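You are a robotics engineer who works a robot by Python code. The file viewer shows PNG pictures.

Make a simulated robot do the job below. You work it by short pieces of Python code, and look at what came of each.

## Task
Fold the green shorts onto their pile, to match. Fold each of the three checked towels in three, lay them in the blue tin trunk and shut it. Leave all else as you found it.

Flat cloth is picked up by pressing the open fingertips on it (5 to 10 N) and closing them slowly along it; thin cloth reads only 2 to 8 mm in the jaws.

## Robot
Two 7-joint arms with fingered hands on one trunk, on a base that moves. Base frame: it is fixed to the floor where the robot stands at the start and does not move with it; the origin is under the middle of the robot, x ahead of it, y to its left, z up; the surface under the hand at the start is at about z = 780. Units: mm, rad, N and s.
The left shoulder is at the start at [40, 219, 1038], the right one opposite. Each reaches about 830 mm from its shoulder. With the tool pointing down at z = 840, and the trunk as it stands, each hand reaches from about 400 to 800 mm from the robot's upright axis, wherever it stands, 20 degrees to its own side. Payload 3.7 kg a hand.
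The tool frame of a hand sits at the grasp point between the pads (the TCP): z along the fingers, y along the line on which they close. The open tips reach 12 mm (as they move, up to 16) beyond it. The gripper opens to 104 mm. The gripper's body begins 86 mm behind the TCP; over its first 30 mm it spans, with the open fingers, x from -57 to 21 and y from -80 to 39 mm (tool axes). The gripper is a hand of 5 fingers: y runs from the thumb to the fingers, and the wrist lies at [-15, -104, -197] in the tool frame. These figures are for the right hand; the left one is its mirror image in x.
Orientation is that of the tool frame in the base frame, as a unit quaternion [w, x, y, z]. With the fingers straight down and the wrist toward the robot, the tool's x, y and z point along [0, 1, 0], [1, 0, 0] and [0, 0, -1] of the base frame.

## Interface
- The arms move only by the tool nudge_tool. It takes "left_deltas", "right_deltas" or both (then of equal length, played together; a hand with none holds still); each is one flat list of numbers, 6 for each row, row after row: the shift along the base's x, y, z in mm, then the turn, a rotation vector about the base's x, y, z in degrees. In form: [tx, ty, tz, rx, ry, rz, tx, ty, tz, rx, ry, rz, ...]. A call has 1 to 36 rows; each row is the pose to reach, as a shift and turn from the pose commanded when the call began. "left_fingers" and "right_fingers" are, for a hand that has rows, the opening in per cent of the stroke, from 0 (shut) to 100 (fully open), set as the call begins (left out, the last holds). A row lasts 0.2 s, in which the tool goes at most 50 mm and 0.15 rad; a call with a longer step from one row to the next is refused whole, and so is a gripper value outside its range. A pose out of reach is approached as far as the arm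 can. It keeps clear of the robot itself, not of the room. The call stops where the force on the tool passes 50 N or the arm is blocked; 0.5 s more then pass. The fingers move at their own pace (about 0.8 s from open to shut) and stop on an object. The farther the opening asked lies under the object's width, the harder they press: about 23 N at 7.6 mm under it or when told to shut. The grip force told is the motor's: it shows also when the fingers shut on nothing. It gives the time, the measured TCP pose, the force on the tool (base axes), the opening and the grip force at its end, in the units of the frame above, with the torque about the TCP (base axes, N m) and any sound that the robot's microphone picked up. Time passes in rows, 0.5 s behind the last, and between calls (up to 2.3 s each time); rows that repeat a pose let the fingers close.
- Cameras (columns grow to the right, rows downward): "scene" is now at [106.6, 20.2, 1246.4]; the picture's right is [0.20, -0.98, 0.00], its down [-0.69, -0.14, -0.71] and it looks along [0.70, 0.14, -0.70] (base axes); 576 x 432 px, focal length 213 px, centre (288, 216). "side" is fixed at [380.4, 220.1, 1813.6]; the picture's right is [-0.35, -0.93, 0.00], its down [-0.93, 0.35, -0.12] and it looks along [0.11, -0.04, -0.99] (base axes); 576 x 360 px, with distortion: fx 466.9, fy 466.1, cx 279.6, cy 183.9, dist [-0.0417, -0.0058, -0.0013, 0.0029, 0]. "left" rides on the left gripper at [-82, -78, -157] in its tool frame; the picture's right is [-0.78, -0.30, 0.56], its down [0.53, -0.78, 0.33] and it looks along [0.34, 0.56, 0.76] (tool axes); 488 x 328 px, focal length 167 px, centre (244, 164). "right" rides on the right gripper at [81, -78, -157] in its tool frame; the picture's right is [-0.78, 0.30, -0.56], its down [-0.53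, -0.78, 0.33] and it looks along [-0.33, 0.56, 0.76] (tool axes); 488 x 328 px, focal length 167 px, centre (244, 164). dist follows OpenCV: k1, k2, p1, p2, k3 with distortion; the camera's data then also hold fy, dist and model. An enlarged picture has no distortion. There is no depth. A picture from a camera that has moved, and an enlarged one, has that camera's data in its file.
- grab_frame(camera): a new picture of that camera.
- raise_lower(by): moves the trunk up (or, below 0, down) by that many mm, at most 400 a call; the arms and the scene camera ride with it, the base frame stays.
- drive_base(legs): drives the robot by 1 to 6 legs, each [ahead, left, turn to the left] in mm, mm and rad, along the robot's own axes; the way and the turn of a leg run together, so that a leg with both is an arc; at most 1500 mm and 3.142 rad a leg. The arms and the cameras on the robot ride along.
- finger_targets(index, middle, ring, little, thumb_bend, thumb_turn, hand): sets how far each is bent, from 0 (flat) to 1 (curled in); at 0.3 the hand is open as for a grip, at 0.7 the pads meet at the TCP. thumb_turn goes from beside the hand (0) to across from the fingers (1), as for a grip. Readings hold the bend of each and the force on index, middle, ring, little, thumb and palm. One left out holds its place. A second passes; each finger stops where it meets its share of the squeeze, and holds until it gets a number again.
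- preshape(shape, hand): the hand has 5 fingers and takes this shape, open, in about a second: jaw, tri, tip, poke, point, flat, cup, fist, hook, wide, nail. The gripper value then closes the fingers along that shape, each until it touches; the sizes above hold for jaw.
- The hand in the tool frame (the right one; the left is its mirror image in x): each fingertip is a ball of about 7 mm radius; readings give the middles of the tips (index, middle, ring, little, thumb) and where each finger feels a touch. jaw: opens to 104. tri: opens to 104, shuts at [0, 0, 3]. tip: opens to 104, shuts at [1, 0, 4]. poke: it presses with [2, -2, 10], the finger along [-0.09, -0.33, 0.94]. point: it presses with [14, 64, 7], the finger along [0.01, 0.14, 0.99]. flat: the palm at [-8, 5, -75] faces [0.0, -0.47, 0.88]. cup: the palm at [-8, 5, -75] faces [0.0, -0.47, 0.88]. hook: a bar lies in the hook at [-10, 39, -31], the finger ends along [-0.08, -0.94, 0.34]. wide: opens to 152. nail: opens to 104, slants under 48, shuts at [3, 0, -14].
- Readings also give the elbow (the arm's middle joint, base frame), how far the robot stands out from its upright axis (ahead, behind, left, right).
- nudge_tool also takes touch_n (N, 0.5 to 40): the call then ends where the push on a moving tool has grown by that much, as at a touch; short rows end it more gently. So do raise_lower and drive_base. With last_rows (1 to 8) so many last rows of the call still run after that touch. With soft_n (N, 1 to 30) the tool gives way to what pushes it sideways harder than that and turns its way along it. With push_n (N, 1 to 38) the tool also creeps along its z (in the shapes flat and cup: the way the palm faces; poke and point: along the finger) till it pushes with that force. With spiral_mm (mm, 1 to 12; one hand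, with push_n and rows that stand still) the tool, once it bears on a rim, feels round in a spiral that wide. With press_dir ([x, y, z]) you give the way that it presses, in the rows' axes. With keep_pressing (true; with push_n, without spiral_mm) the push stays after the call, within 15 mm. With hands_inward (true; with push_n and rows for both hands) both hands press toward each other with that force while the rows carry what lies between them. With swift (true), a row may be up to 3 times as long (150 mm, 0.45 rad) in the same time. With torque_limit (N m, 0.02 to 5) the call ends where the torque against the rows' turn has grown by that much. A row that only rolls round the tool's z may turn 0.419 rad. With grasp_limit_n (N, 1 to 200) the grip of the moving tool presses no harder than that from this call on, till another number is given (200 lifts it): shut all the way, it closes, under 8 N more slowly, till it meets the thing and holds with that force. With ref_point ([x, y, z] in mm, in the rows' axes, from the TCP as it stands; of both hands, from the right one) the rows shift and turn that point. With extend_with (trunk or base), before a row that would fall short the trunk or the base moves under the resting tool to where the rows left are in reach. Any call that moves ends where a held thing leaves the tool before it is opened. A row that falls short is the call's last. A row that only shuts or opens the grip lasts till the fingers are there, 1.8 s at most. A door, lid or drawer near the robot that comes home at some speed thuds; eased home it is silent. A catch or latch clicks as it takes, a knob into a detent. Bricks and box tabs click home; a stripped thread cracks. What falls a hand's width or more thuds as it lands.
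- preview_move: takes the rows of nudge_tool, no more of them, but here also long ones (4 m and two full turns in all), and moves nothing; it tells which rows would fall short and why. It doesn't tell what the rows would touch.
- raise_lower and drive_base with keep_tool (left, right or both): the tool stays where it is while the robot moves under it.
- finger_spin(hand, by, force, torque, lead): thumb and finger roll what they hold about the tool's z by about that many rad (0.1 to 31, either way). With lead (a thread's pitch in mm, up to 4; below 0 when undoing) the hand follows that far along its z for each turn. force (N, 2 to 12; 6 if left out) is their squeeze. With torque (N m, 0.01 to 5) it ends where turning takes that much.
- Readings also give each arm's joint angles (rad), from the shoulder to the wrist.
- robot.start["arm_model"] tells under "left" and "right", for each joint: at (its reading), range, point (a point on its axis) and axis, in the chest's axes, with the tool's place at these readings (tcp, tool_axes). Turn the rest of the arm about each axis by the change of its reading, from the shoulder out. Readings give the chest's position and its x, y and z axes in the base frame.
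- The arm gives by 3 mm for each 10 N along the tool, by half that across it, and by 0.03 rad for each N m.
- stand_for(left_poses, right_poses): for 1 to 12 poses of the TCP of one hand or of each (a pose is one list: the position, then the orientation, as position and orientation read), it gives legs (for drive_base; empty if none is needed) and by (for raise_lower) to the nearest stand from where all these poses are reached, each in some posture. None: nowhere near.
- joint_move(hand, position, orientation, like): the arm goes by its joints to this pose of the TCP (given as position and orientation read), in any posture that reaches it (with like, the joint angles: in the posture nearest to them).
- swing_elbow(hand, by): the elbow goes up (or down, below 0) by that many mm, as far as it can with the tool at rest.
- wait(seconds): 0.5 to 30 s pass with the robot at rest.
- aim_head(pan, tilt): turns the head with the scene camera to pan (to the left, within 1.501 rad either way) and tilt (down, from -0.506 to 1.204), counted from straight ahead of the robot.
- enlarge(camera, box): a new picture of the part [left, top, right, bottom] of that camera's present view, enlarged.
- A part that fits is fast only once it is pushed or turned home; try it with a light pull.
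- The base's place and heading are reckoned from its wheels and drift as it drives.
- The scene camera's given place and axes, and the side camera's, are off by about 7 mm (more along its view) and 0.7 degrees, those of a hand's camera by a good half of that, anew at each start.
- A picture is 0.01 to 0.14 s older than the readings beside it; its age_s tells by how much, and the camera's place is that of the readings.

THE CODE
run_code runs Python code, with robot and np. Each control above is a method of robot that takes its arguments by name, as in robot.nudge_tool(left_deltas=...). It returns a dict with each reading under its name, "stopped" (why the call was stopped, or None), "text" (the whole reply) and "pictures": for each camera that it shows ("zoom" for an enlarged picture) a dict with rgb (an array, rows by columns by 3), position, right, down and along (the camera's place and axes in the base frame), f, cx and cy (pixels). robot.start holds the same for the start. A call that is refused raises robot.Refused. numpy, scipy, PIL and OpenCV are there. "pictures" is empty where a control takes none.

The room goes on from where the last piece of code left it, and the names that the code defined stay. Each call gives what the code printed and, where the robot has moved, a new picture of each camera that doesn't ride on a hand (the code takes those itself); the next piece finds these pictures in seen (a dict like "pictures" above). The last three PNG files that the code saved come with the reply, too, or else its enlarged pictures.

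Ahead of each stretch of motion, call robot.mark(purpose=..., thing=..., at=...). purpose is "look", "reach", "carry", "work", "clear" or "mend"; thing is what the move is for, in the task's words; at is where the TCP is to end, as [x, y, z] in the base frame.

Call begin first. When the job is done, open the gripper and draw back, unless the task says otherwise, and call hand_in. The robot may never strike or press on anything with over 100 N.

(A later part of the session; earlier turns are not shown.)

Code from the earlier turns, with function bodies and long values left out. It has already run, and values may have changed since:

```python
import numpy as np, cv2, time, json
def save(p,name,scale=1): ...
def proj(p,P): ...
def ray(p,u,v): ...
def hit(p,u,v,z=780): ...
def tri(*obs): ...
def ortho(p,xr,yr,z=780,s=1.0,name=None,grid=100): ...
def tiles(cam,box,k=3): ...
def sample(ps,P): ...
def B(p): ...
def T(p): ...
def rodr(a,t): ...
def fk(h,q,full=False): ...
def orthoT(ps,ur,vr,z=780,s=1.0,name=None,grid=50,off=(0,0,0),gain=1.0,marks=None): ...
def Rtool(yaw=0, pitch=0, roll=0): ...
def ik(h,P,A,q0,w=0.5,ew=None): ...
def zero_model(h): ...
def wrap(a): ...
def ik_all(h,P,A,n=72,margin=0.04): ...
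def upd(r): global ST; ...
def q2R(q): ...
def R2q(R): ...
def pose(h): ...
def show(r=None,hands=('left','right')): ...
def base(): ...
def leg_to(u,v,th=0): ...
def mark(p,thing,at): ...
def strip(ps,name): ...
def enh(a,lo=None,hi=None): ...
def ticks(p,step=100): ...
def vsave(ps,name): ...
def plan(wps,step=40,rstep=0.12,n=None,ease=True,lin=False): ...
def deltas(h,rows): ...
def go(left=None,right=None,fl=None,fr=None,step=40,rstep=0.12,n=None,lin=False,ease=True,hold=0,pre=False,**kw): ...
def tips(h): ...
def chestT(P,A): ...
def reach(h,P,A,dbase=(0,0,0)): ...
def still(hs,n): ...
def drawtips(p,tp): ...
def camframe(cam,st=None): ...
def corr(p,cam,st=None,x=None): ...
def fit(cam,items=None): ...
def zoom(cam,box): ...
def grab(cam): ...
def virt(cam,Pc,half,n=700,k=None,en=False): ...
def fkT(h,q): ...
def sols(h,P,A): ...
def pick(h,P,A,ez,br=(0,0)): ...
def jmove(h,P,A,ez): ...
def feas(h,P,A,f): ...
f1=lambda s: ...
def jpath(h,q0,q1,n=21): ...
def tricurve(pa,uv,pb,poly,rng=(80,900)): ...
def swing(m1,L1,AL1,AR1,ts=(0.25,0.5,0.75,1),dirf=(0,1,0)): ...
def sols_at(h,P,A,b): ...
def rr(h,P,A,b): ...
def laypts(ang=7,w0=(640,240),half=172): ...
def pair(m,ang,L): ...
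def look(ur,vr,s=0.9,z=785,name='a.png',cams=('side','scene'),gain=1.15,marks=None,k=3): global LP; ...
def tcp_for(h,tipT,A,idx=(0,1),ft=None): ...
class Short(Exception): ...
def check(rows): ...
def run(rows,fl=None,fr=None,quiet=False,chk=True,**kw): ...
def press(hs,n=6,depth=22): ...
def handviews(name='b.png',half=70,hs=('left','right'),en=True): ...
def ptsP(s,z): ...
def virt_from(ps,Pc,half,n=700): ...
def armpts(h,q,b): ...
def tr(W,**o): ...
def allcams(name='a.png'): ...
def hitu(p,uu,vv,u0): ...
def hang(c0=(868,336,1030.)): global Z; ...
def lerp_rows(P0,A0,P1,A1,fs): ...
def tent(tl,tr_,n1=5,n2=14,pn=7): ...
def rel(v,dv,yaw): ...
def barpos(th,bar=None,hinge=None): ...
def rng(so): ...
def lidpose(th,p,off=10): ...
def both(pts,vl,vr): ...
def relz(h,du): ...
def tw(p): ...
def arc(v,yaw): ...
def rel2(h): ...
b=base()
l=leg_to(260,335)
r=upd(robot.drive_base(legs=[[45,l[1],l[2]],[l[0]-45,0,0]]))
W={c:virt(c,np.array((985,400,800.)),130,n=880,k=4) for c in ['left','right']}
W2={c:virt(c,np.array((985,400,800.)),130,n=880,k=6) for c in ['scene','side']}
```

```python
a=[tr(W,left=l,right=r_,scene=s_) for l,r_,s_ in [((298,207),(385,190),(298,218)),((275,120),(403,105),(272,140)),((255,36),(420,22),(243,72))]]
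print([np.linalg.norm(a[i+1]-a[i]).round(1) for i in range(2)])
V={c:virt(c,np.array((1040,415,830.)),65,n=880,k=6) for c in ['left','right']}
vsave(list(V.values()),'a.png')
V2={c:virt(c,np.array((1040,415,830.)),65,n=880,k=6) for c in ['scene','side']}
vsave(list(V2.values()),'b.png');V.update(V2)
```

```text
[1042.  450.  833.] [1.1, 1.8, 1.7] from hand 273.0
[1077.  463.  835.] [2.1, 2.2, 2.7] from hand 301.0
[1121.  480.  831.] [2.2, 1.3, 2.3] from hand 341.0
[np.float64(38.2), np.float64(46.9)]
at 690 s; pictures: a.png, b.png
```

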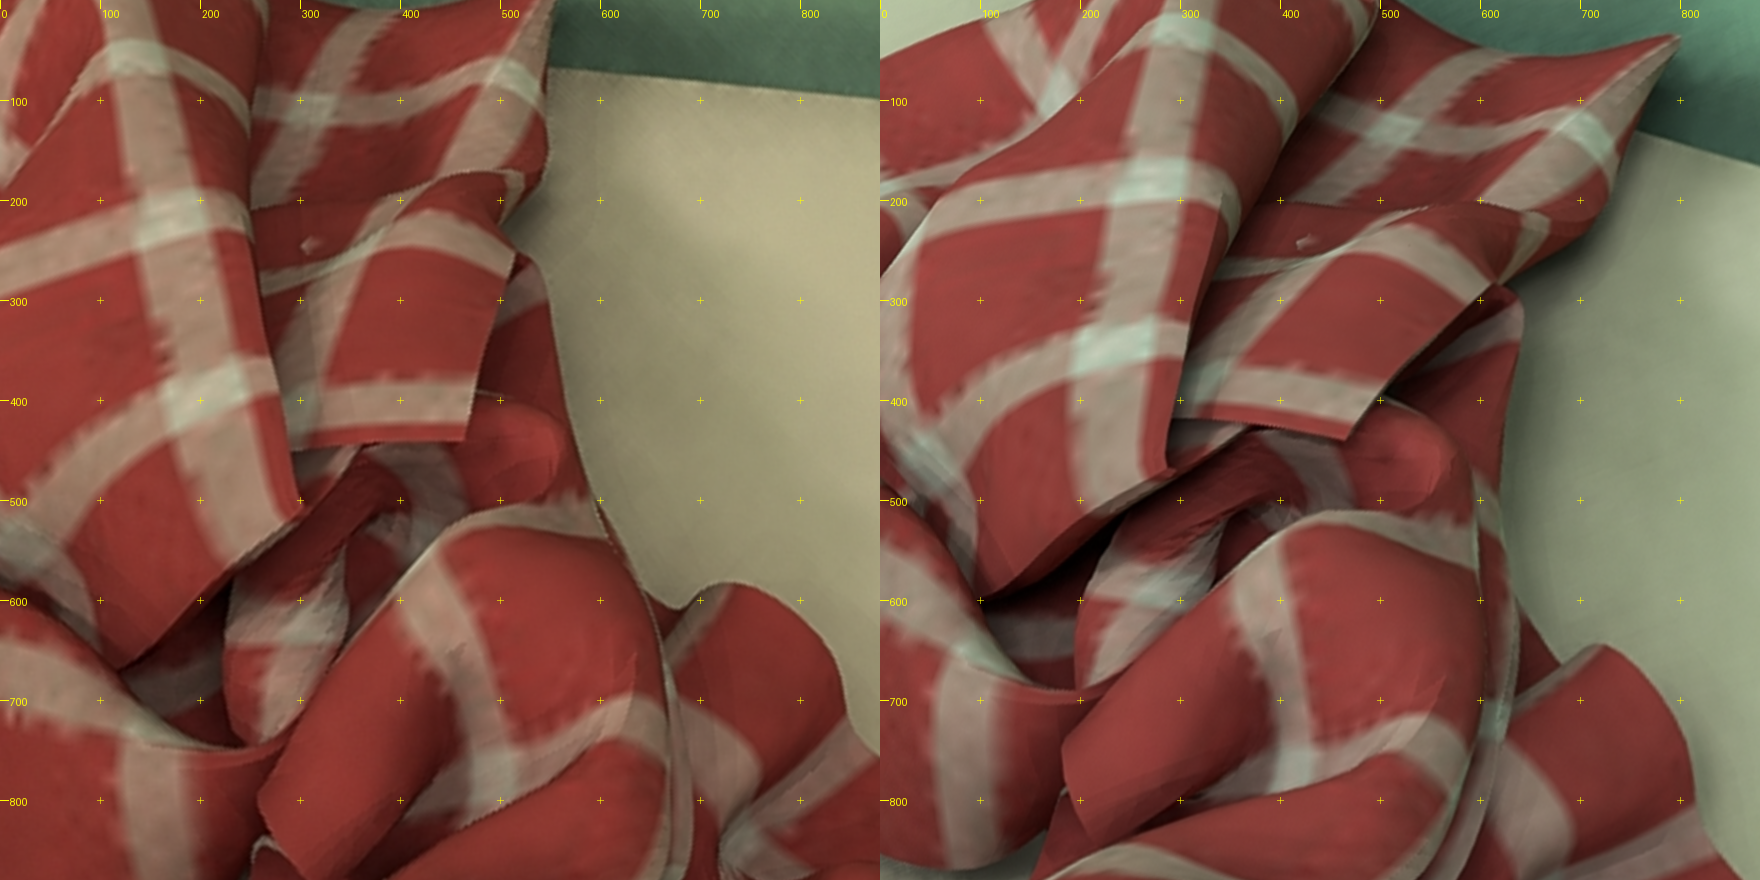

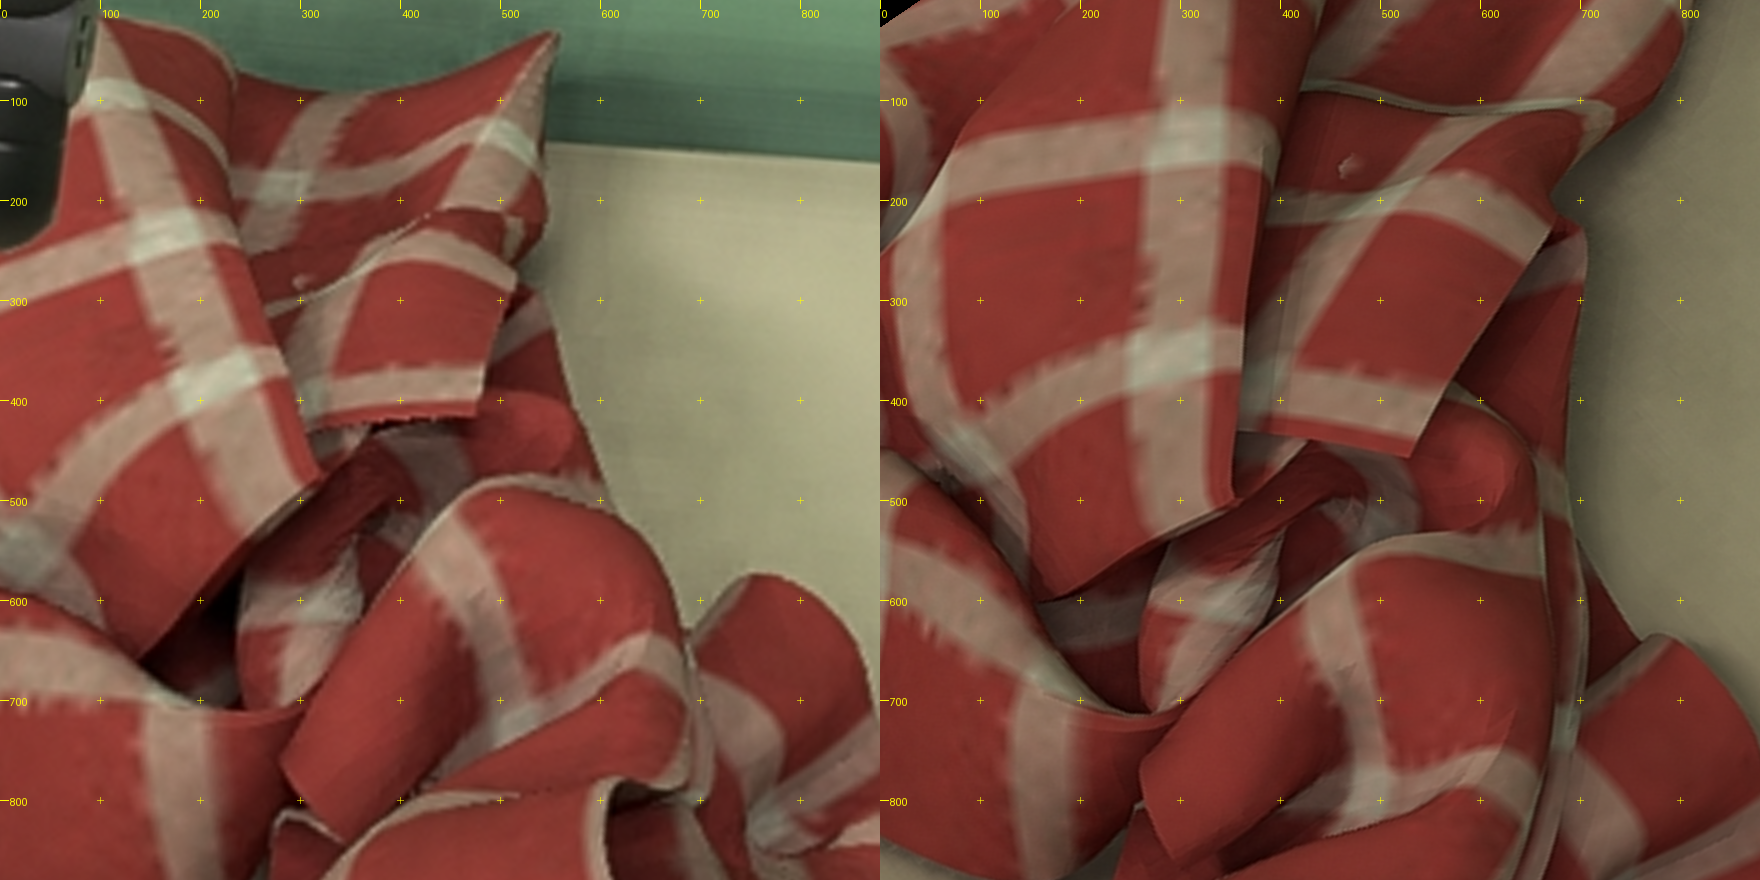

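```python
def t4(name,**o):
    print(name,end=': ');return tr(V,**o)
t4('corner',left=(463,440),right=(467,440),scene=(476,414))
t4('corner LR',left=(463,440),right=(467,440))
t4('corner side-L',left=(463,440),side=(529,457))
t4('stripe end at R edge',left=(510,275),right=(600,308),scene=(510,290))
t4('stripe inner corner',left=(320,422),right=(340,410),scene=(330,403))
t4('inner corner far',left=(385,250),right=(450,252),scene=(385,265))
t4('other flap tip',left=(297,515),right=(292,472),scene=(318,478))
t4('other flap tip2',left=(122,670),right=(112,598),scene=(138,662))
t4('lobe top stripe',left=(470,520),right=(430,520),scene=(480,485))
t4('lobe cross',left=(485,775),right=(410,765),scene=(510,725))
t4('lobe stripe R',left=(640,715),right=(535,735),scene=(650,655))
t4('lump stripe',left=(455,490),right=(455,490),scene=(460,465))
t4('lump R',left=(562,450),right=(572,470),scene=(570,430))
t4('lump hole',left=(388,512),right=(362,502),scene=(385,500))
```

```text
corner: [1035.  409.  838.] [1.7, 1.1, 1.2] from hand 268.0
corner LR: [1042.  412.  829.] [0.4, 0.4] from hand 279.0
corner side-L: [1060.  411.  806.] [3.9, 3.9] from hand 307.0
stripe end at R edge: [1084.  410.  824.] [1.6, 1.8, 2.0] from hand 315.0
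stripe inner corner: [1036.  431.  836.] [1.4, 2.3, 1.9] from hand 267.0
inner corner far: [1069.  427.  840.] [0.7, 0.4, 0.5] from hand 292.0
other flap tip: [1020.  431.  835.] [2.3, 1.4, 1.4] from hand 256.0
other flap tip2: [1009.  456.  808.] [1.7, 1.2, 1.0] from hand 267.0
lobe top stripe: [1018.  406.  838.] [0.7, 0.8, 0.7] from hand 255.0
lobe cross: [995. 399. 813.] [2.1, 1.3, 1.2] from hand 257.0
lobe stripe R: [995. 380. 829.] [0.5, 0.2, 0.3] from hand 251.0
lump stripe: [1033.  411.  829.] [1.4, 1.5, 1.7] from hand 271.0
lump R: [1042.  396.  830.] [1.7, 1.2, 1.3] from hand 280.0
lump hole: [1025.  421.  829.] [0.4, 0.7, 0.7] from hand 264.0
at 690 s; pictures: none, as the robot has not moved
```

```python
mark('reach','red checked towel',(953,393,804))
A=Rtool(-5,3,0)
r=go(left=[((905,410,945),Rtool(-3,3,0)),((948,395,870),A),((953,393,830),A),((953,393,804),A)],fl=42,hold=1)
print(tips('left'))
V={c:virt(c,np.array((953,395,815.)),85,n=600,k=5) for c in ['left','right','scene']}
vsave(list(V.values()),'a.png')
```

```text
left T [955.  392.  804.6] z [ 0.05 -0.   -1.  ] y [ 1.   -0.09  0.05] F [ 0.5  1.1 -0.2] w 42.4 gf 0.1 ff [0.1, 0.1, 0.0, 0.1, 0.1, 0.0] el [ 604.  586. 1048.] q [ 1.25  0.18 -1.44  0.86  0.79 -0.87  0.82]
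[[983.75647804 383.36803519 802.10494401]
 [984.62955438 400.45609155 801.89031086]
 [985.70456409 416.41933202 805.89397265]
 [989.40786982 431.74843561 818.83631053]
 [925.29836522 394.20246565 800.05942155]]
at 693 s; pictures: scene, side, a.png
```

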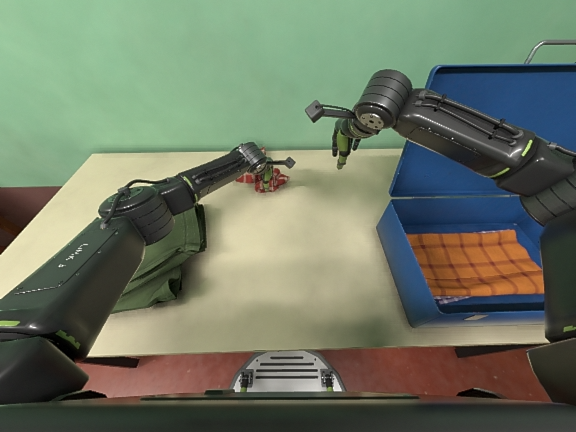

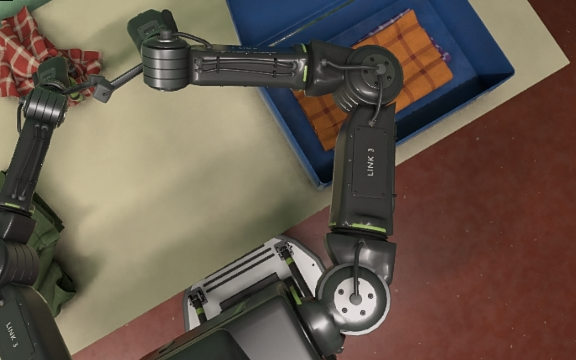

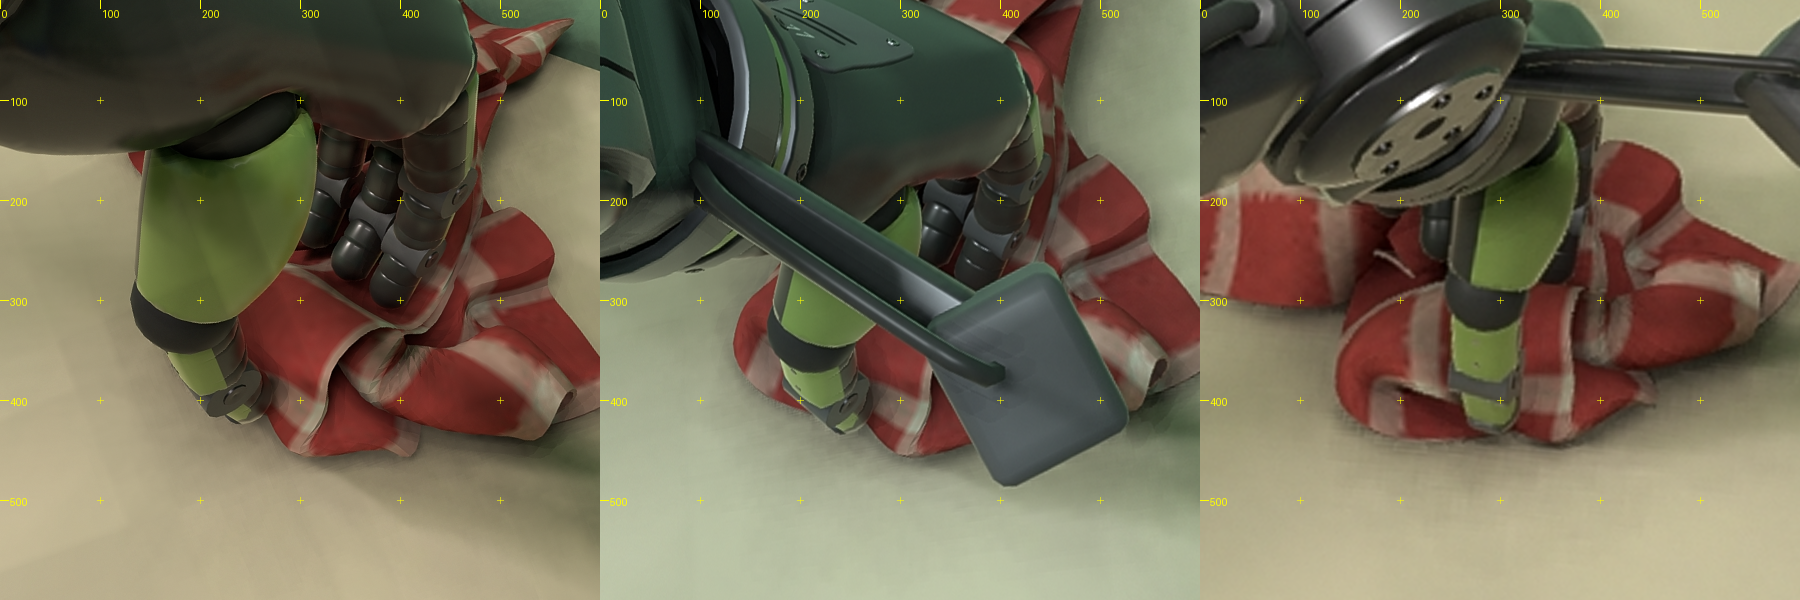

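```python
P,A=pose('left')
r=run({'left':[((954,392,801),A)]*5},fl=0)
mark('carry','red checked towel',(800,420,1340))
wl=[((945,394,900),Rtool(-5,8,0)),((900,402,1050),Rtool(-3,22,0)),((840,412,1220),Rtool(0,40,0)),((800,420,1340),Rtool(0,52,0))]
wr=[((810,180,1020),Rtool(0,3,5)),((785,165,1040),Rtool(0,3,20)),((755,150,1065),Rtool(0,2,40)),((735,145,1080),Rtool(-3,0,55))]
rows=go(left=wl,right=wr,pre=True,step=40)
print(rng(sols_at('right',wr[-1][0],wr[-1][1],(261,334,0,1146))))
```

```text
left T [954.3 391.8 801.3] z [ 0.05 -0.   -1.  ] y [ 1.   -0.09  0.05] F [ 0.6 -0.5  1.6] w 8.6 gf 0.2 ff [0.1, 0.0, 0.0, 0.0, 0.0, 0.0] el [ 604.  586. 1045.] q [ 1.24  0.18 -1.44  0.86  0.78 -0.87  0.82]
16 rows: every row is in reach
left fingertips at the last pose, as now bent (base frame): [[727.0, 543.0, 1341.0], [724.0, 561.0, 1341.0], [714.0, 577.0, 1341.0], [703.0, 589.0, 1349.0], [710.0, 548.0, 1323.0]]
right fingertips at the last pose, as now bent (base frame): [[721.0, 276.0, 1083.0], [722.0, 267.0, 1069.0], [724.0, 254.0, 1057.0], [728.0, 236.0, 1052.0], [675.0, 267.0, 1078.0]]
(10, 917, 1191, np.float64(1.36))
at 695 s; pictures: scene, side
```

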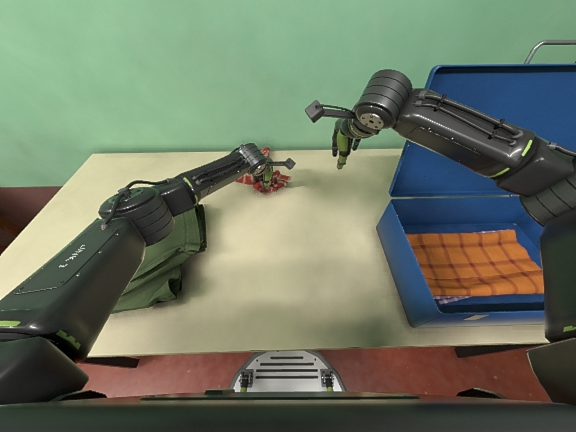

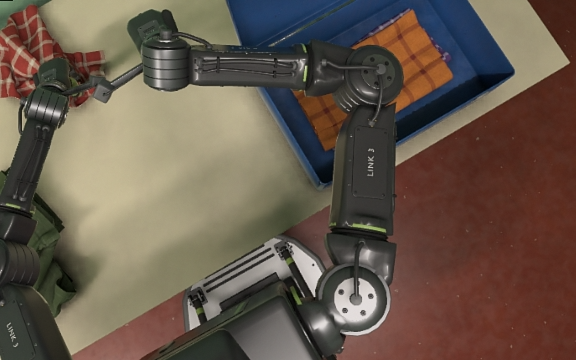

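```python
wr=[((803,182,1020),Rtool(0,3,5)),((772,170,1040),Rtool(0,3,20)),((738,160,1065),Rtool(0,2,40)),((718,155,1080),Rtool(-3,0,55))]
r=go(left=wl,right=wr,step=35,hold=2)
r=upd(robot.aim_head(pan=0,tilt=0.5))
PA=pose('left')[0]
W={c:virt(c,np.array((800,420,1080.)),320,n=880,k=1.5) for c in ['scene','right']}
vsave(list(W.values()),'a.png')
```

```text
left T [ 799.   420.2 1337.4] z [ 0.79  0.   -0.62] y [ 0.62 -0.01  0.79] F [ 0.6 -0.1 -0.9] w 0.0 gf 22.8 ff [0.0, 0.1, 0.1, 0.1, 0.0, 0.1] el [ 563.  701. 1252.] q [ 1.93  0.56 -1.16  1.95  0.56 -1.58  1.16]
right T [ 716.6  156.1 1078.7] z [ 0.04  0.82 -0.58] y [ 1.   -0.05 -0.  ] F [-0.6  0.6 -0.1] w 30.4 gf 0.0 ff [0.0, 0.0, 0.0, 0.1, 0.0, 0.0] el [ 385. -193. 1118.] q [ 1.13  1.34 -0.96  2.15  1.59 -0.69  1.17]
at 704 s; pictures: scene, side, a.png
```

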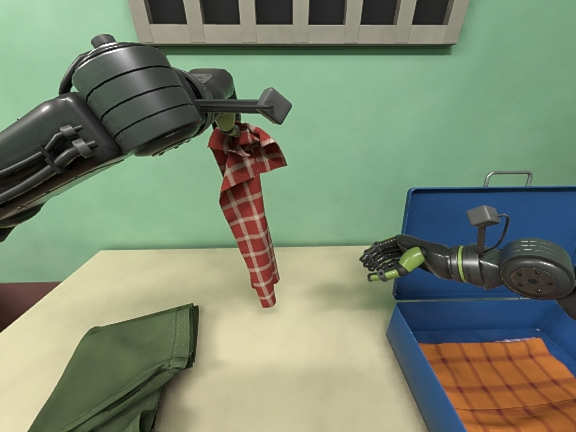

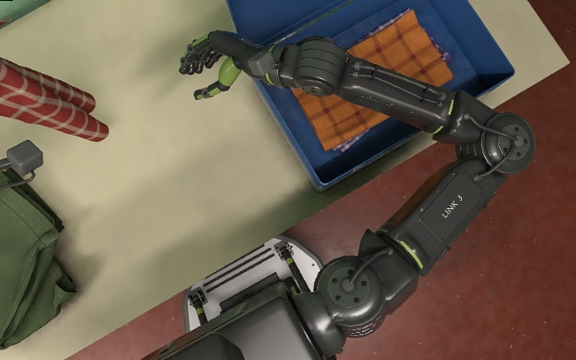

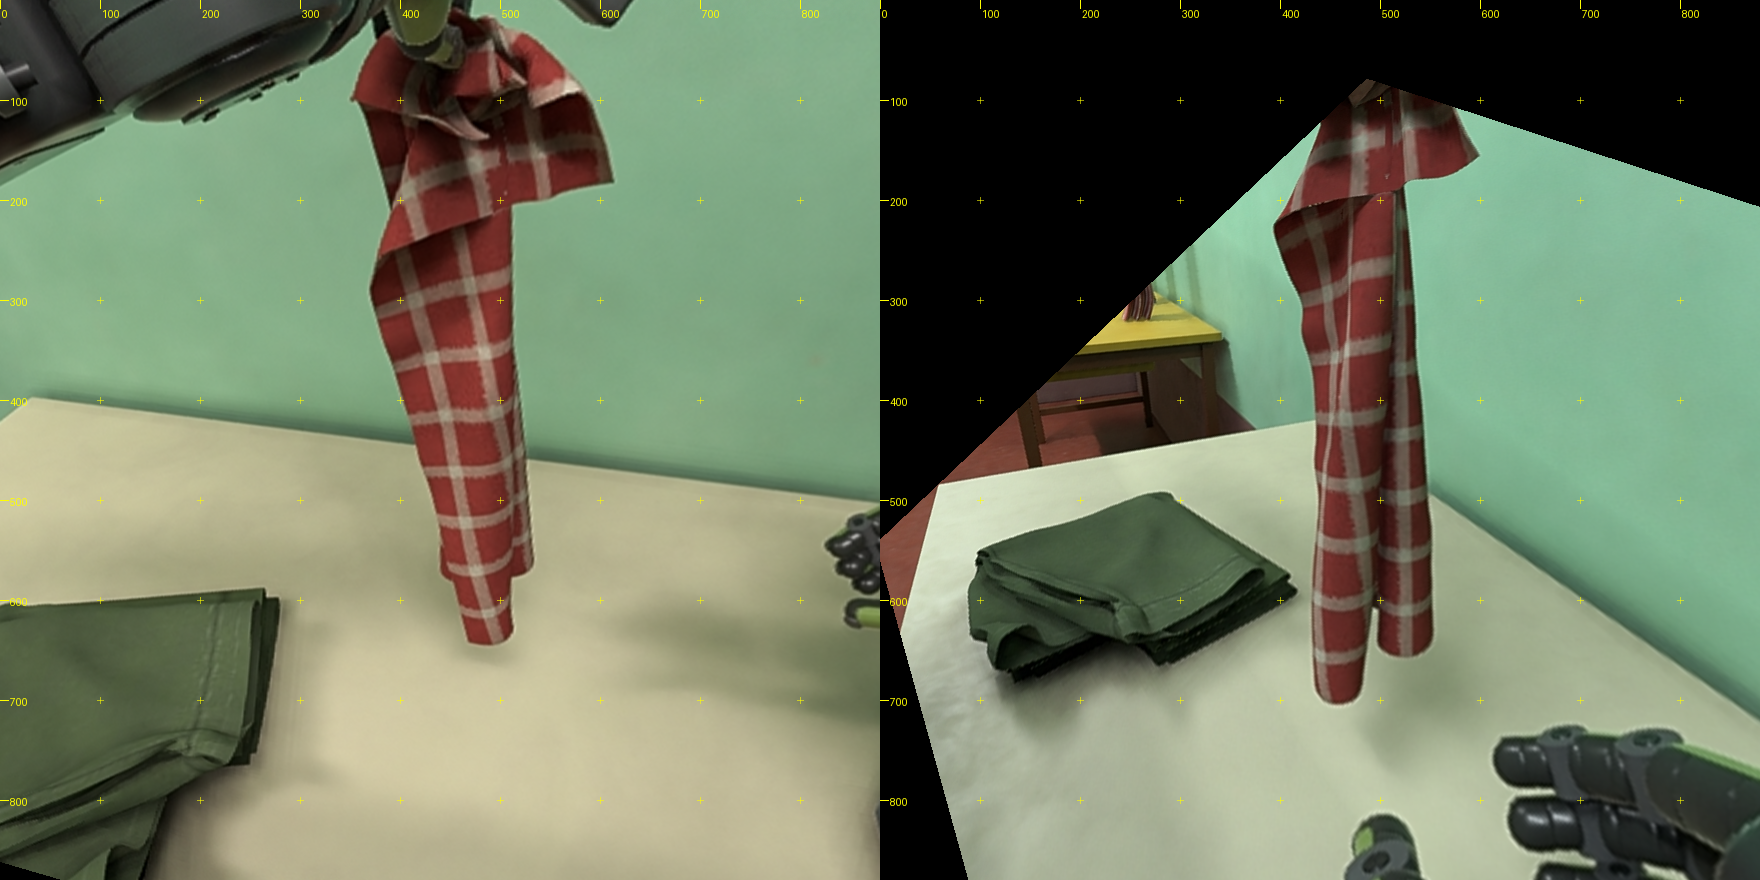

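```python
C=tr(W,scene=(613,182),right=(598,156))
V={c:virt(c,np.array((815,390,1275.)),130,n=880,k=3) for c in ['scene','left']}
vsave(list(V.values()),'a.png')
V['right']=virt('right',np.array((815,390,1275.)),130,n=880,k=3)
vsave([V['right']],'b.png')
```

```text
[ 838.  322. 1259.] [0.5, 0.5] from hand 132.0
at 704 s; pictures: a.png, b.png
```

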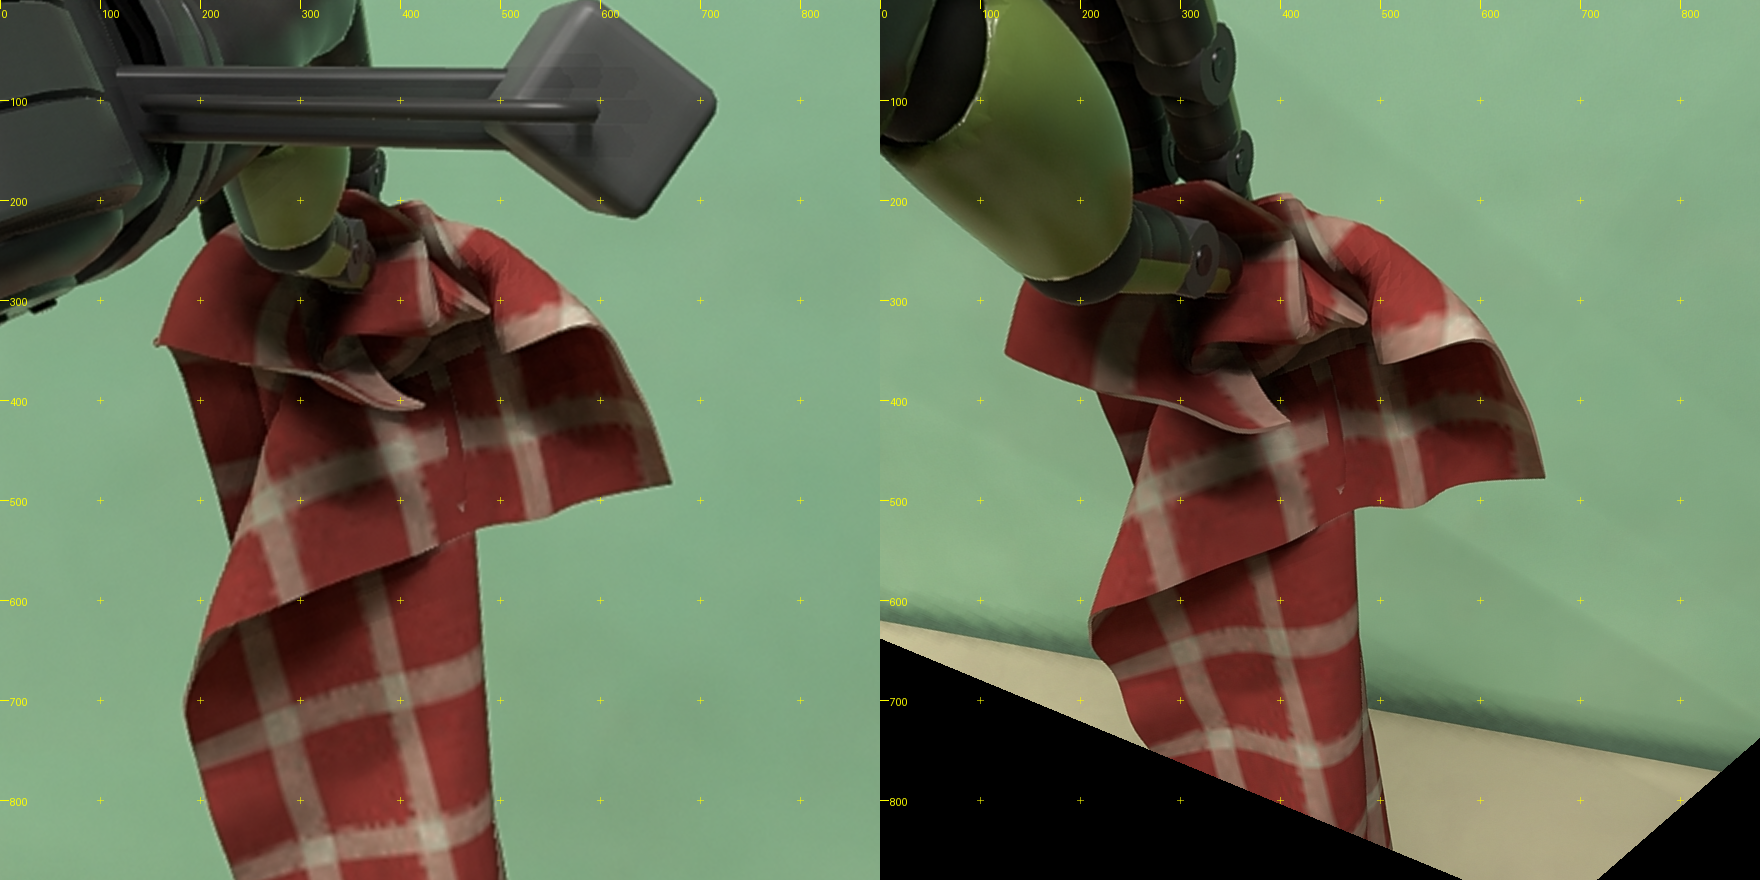

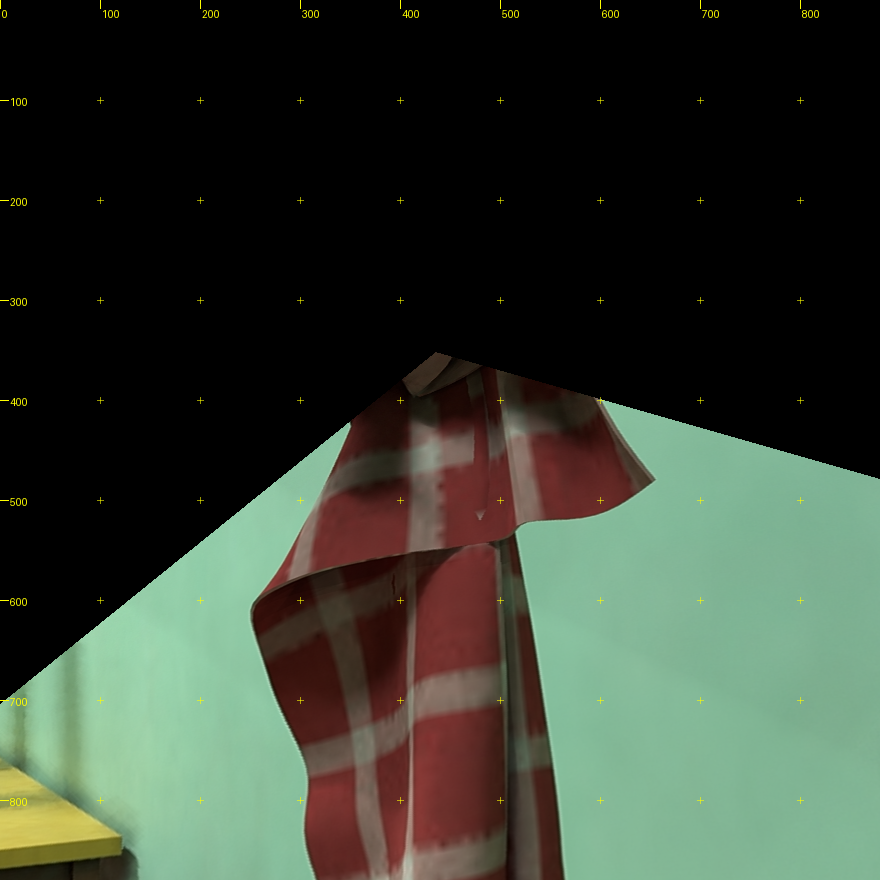

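```python
def t4(name,**o):
    print(name,end=': ');return tr(V,**o)
C=t4('corner',scene=(672,483),left=(665,478),right=(655,480))
C2=t4('corner SR',scene=(672,483),right=(655,480))
C3=t4('corner LR',left=(665,478),right=(655,480))
E1=t4('hem stripe1',scene=(539,517),left=(533,506),right=(530,520))
X1=t4('cross1',scene=(522,428),left=(520,424),right=(515,428))
E2=t4('hem stripe2',scene=(424,548),left=(420,527),right=(426,550))
E3=t4('W stripe',scene=(648,425),left=(642,420),right=(610,420))
n=np.cross(E1-C,X1-C);n/=np.linalg.norm(n);print(n)
n=np.cross(E1-C,E3-C);n/=np.linalg.norm(n);print(n)
```

```text
corner: [ 839.  322. 1259.] [0.8, 1.0, 1.0] from hand 132.0
corner SR: [ 838.  321. 1259.] [0.6, 0.6] from hand 133.0
corner LR: [ 839.  323. 1259.] [0.9, 0.9] from hand 132.0
hem stripe1: [ 827.  362. 1250.] [0.8, 0.9, 1.0] from hand 110.0
cross1: [ 827.  367. 1277.] [0.7, 0.7, 0.1] from hand 85.0
hem stripe2: [ 814.  396. 1243.] [1.4, 1.5, 0.4] from hand 99.0
W stripe: [ 834.  331. 1277.] [2.0, 2.2, 2.0] from hand 113.0
[ 0.96004296  0.27548216 -0.04926561]
[0.94606585 0.30667434 0.10445215]
at 704 s; pictures: none, as the robot has not moved
```

```python
AG=Rtool(14,0,76);PG=np.array((830,352,1275.))
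print(rng(sols_at('right',PG,AG,(261,334,0,1146))))
mark('reach','red checked towel',PG)
pre_=PG-48*AG[:,2]
w=[((765,195,1170),Rtool(3,0,64)),((822,245,1262),Rtool(11,0,73)),(pre_,AG)]
r=go(right=w,fr=34,hold=2)
tp=tips('right');tp=np.array(tp)+48*AG[:,2]
V={c:virt(c,PG,90,n=600,k=3) for c in ['scene','left','right']}
vsave([drawtips(p,tp) for p in V.values()],'a.png')
```

```text
(13, 1067, 1257, np.float64(0.59))
right T [ 840.9  306.3 1289.8] z [-0.23  0.94 -0.24] y [0.97 0.24 0.  ] F [0.3 1.5 0.1] w 33.7 gf 0.1 ff [0.0, 0.0, 0.0, 0.1, 0.0, 0.0] el [ 580.  -34. 1152.] q [ 1.55  0.52 -0.88  1.27  1.94 -0.95  0.92]
at 707 s; pictures: scene, side, a.png
```

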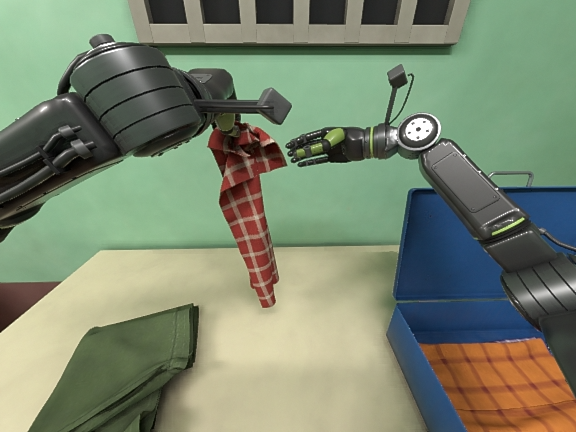

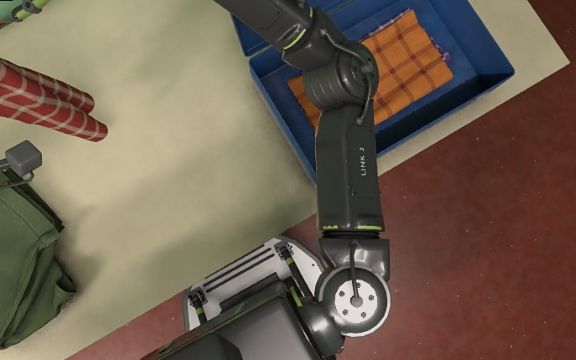

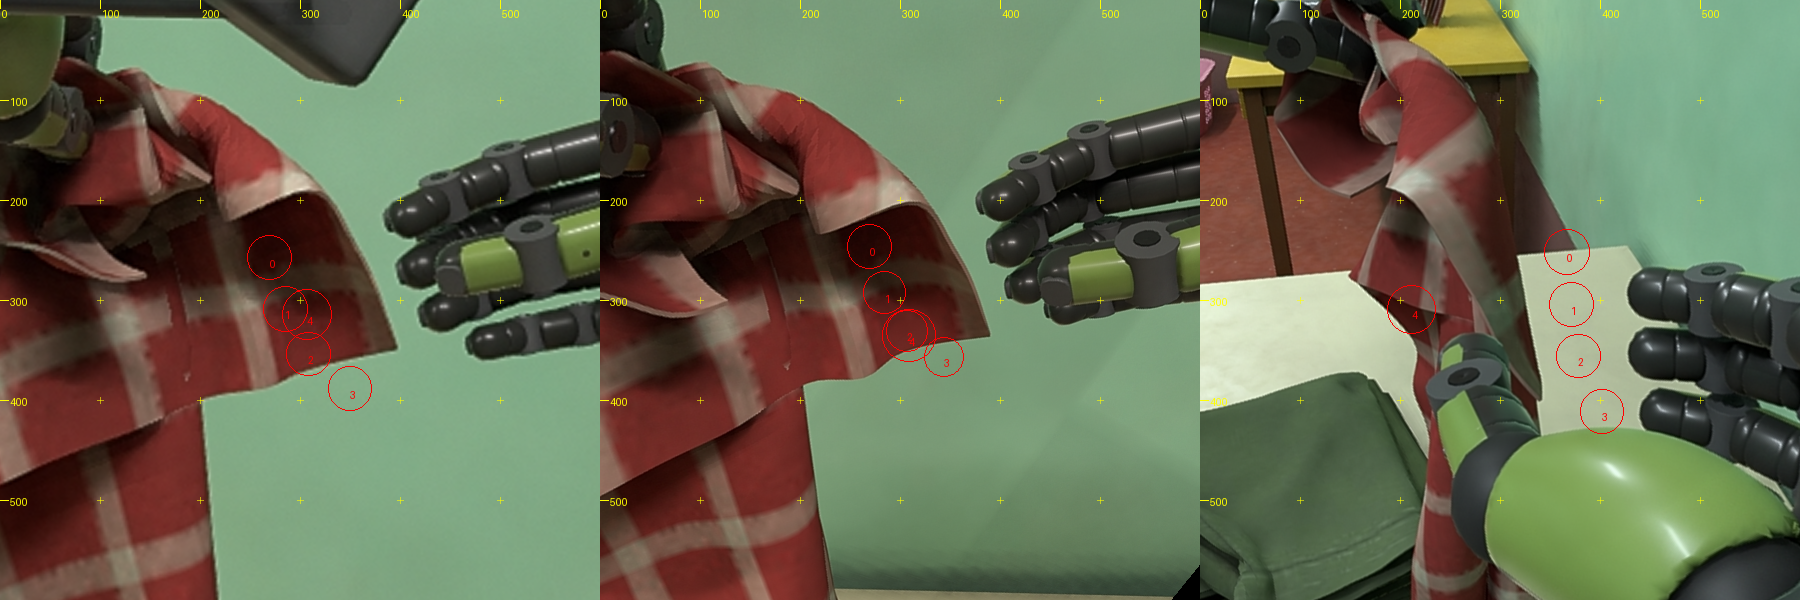

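```python
PG=np.array((830,351,1273.))
r=go(right=[(PG,AG)],n=4,hold=1,quiet=True)
r=run({'right':[(PG,AG)]*5},fr=0)
V={c:virt(c,PG,90,n=600,k=3) for c in ['scene','left','right']}
vsave(list(V.values()),'a.png')
```

```text
right T [ 830.6  350.7 1274.1] z [-0.24  0.94 -0.24] y [ 0.97  0.25 -0.  ] F [-0.1 -0.2  0.2] w 0.2 gf 4.0 ff [0.0, 0.0, 0.0, 0.1, 0.0, 0.0] el [ 587.  -22. 1146.] q [ 1.53  0.48 -0.93  1.35  1.86 -0.87  1.02]
at 711 s; pictures: scene, side, a.png
```

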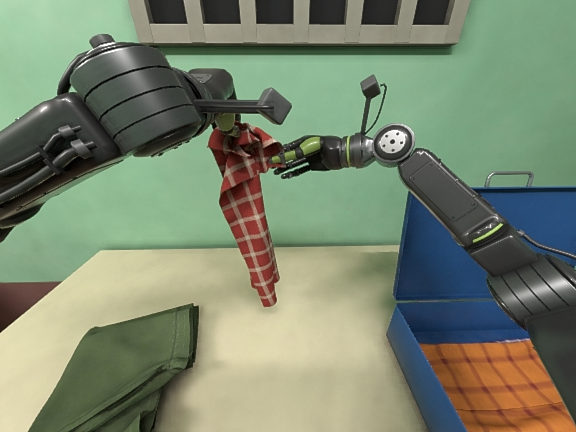

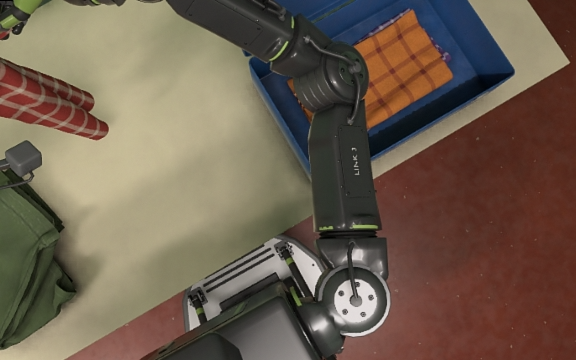

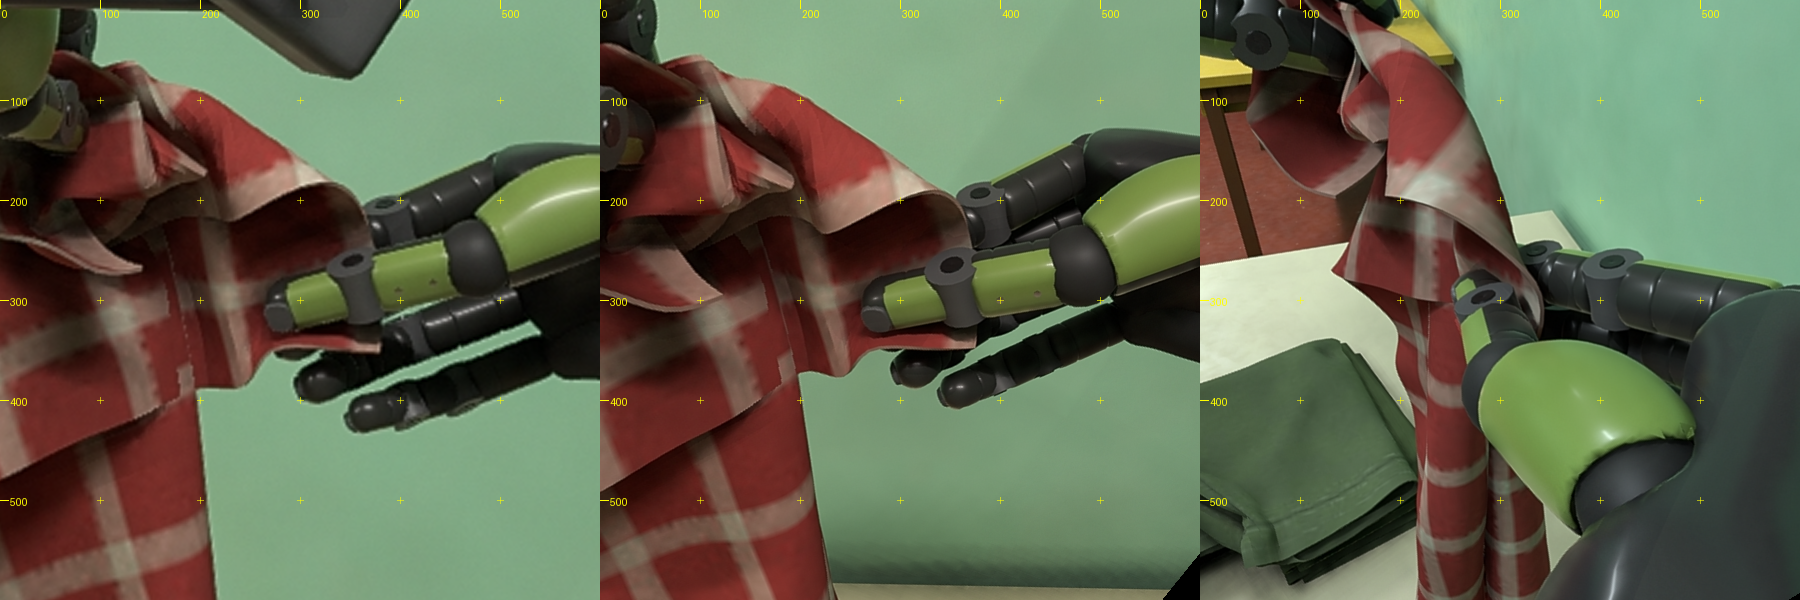

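```python
AL=Rtool(0,52,0)
wl1=[((798,412,1322),Rtool(-5,50,-5)),((797,397,1295),Rtool(-12,48,-12))]
wr1=[((822,340,1330),Rtool(11,8,65)),((812,338,1380),Rtool(8,18,52))]
rows=go(left=wl1,right=wr1,pre=True,step=25)
print([round(np.linalg.norm(np.array(a[0])-np.array(b[0]))) for a,b in zip(rows['left'],rows['right'])])
def campos(h,P,A): return np.array(P)+A@np.array([81 if h=='right' else -82,-78,-157])
def wrist(h,P,A): return np.array(P)+A@np.array([-15 if h=='right' else 15,-104,-197])
for (a,b) in ((wl1[-1],wr1[-1]),):
    print(campos('left',*a).round(),wrist('left',*a).round(),campos('right',*b).round(),wrist('right',*b).round())
for A in (Rtool(5,45,15),Rtool(10,50,10),Rtool(5,40,25)):
    print(rng(sols_at('right',(795,325,1410),A,(261,334,0,1146))))
print(rng(sols_at('left',(770,540,1130),Rtool(5,0,-70),(261,334,0,1146))))
```

```text
7 rows: every row is in reach
left fingertips at the last pose, as now bent (base frame): [[729.0, 516.0, 1299.0], [725.0, 534.0, 1292.0], [720.0, 551.0, 1290.0], [713.0, 567.0, 1296.0], [716.0, 514.0, 1290.0]]
right fingertips at the last pose, as now bent (base frame): [[745.0, 479.0, 1382.0], [745.0, 465.0, 1367.0], [746.0, 454.0, 1356.0], [750.0, 435.0, 1352.0], [738.0, 472.0, 1376.0]]
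[94, 83, 77, 78, 87, 99, 105]
[ 617.  363. 1358.] [ 591.  467. 1345.] [ 697.  273. 1521.] [ 672.  185. 1464.]
(14, 1183, 1441, np.float64(0.39))
(13, 1168, 1426, np.float64(0.43))
(13, 1193, 1428, np.float64(0.41))
(12, 933, 1200, np.float64(1.35))
at 711 s; pictures: scene, side
```

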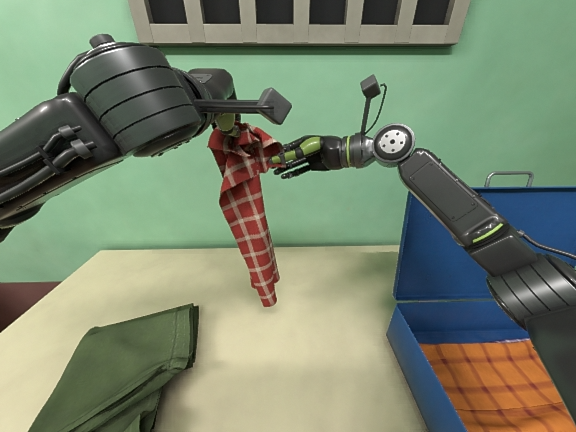

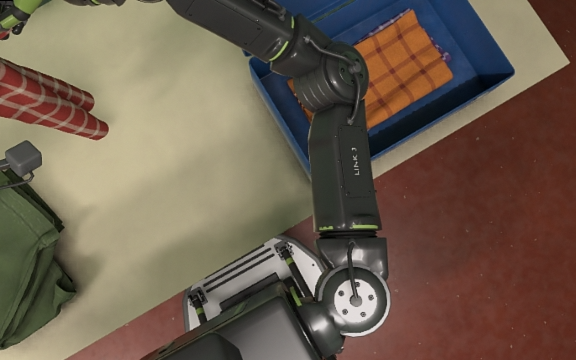

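```python
mark('work','red checked towel',(795,325,1410))
r=run(rows,quiet=True)
PL,AL=pose('left');PR,AR=pose('right')
wl2=[((775,415,1300),Rtool(-12,36,-18)),((745,470,1280),Rtool(-6,22,-35)),((740,525,1210),Rtool(0,8,-55)),((750,545,1150),Rtool(3,0,-68))]
wr2=[((810,336,1388),Rtool(8,21,48)),((804,331,1400),Rtool(7,30,35)),((798,327,1408),Rtool(6,40,22)),((795,325,1410),Rtool(5,45,15))]
rows=plan({'left':wl2,'right':wr2},35,0.12,None,True,False)
for h in rows: rows[h]=[pose(h)]*2+rows[h]+[rows[h][-1]]*3
r=run(rows,fl=36)
PA=pose('right')[0]
W={c:virt(c,np.array((800,340,1130.)),320,n=880,k=1.5) for c in ['scene','left']}
vsave(list(W.values()),'a.png')
```

```text
left T [ 751.4  543.9 1146.5] z [ 0.04 -0.93 -0.37] y [ 1.    0.05 -0.01] F [-0.1  0.1  0. ] w 37.9 gf 0.1 ff [0.1, 0.0, 0.0, 0.0, 0.0, 0.0] el [ 391.  854. 1104.] q [ 0.96  1.3  -0.64  1.93  1.96 -0.73  0.92]
right T [ 795.8  321.6 1412.4] z [ 0.68  0.25 -0.69] y [ 0.72 -0.12  0.68] F [ 0.3  0.2 -0.3] w 0.2 gf 22.8 ff [0.1, 0.1, 0.1, 0.1, 0.0, 0.0] el [ 517.    9. 1355.] q [ 2.32  0.38 -1.42  1.57  1.   -1.33  1.41]
at 725 s; pictures: scene, side, a.png
```

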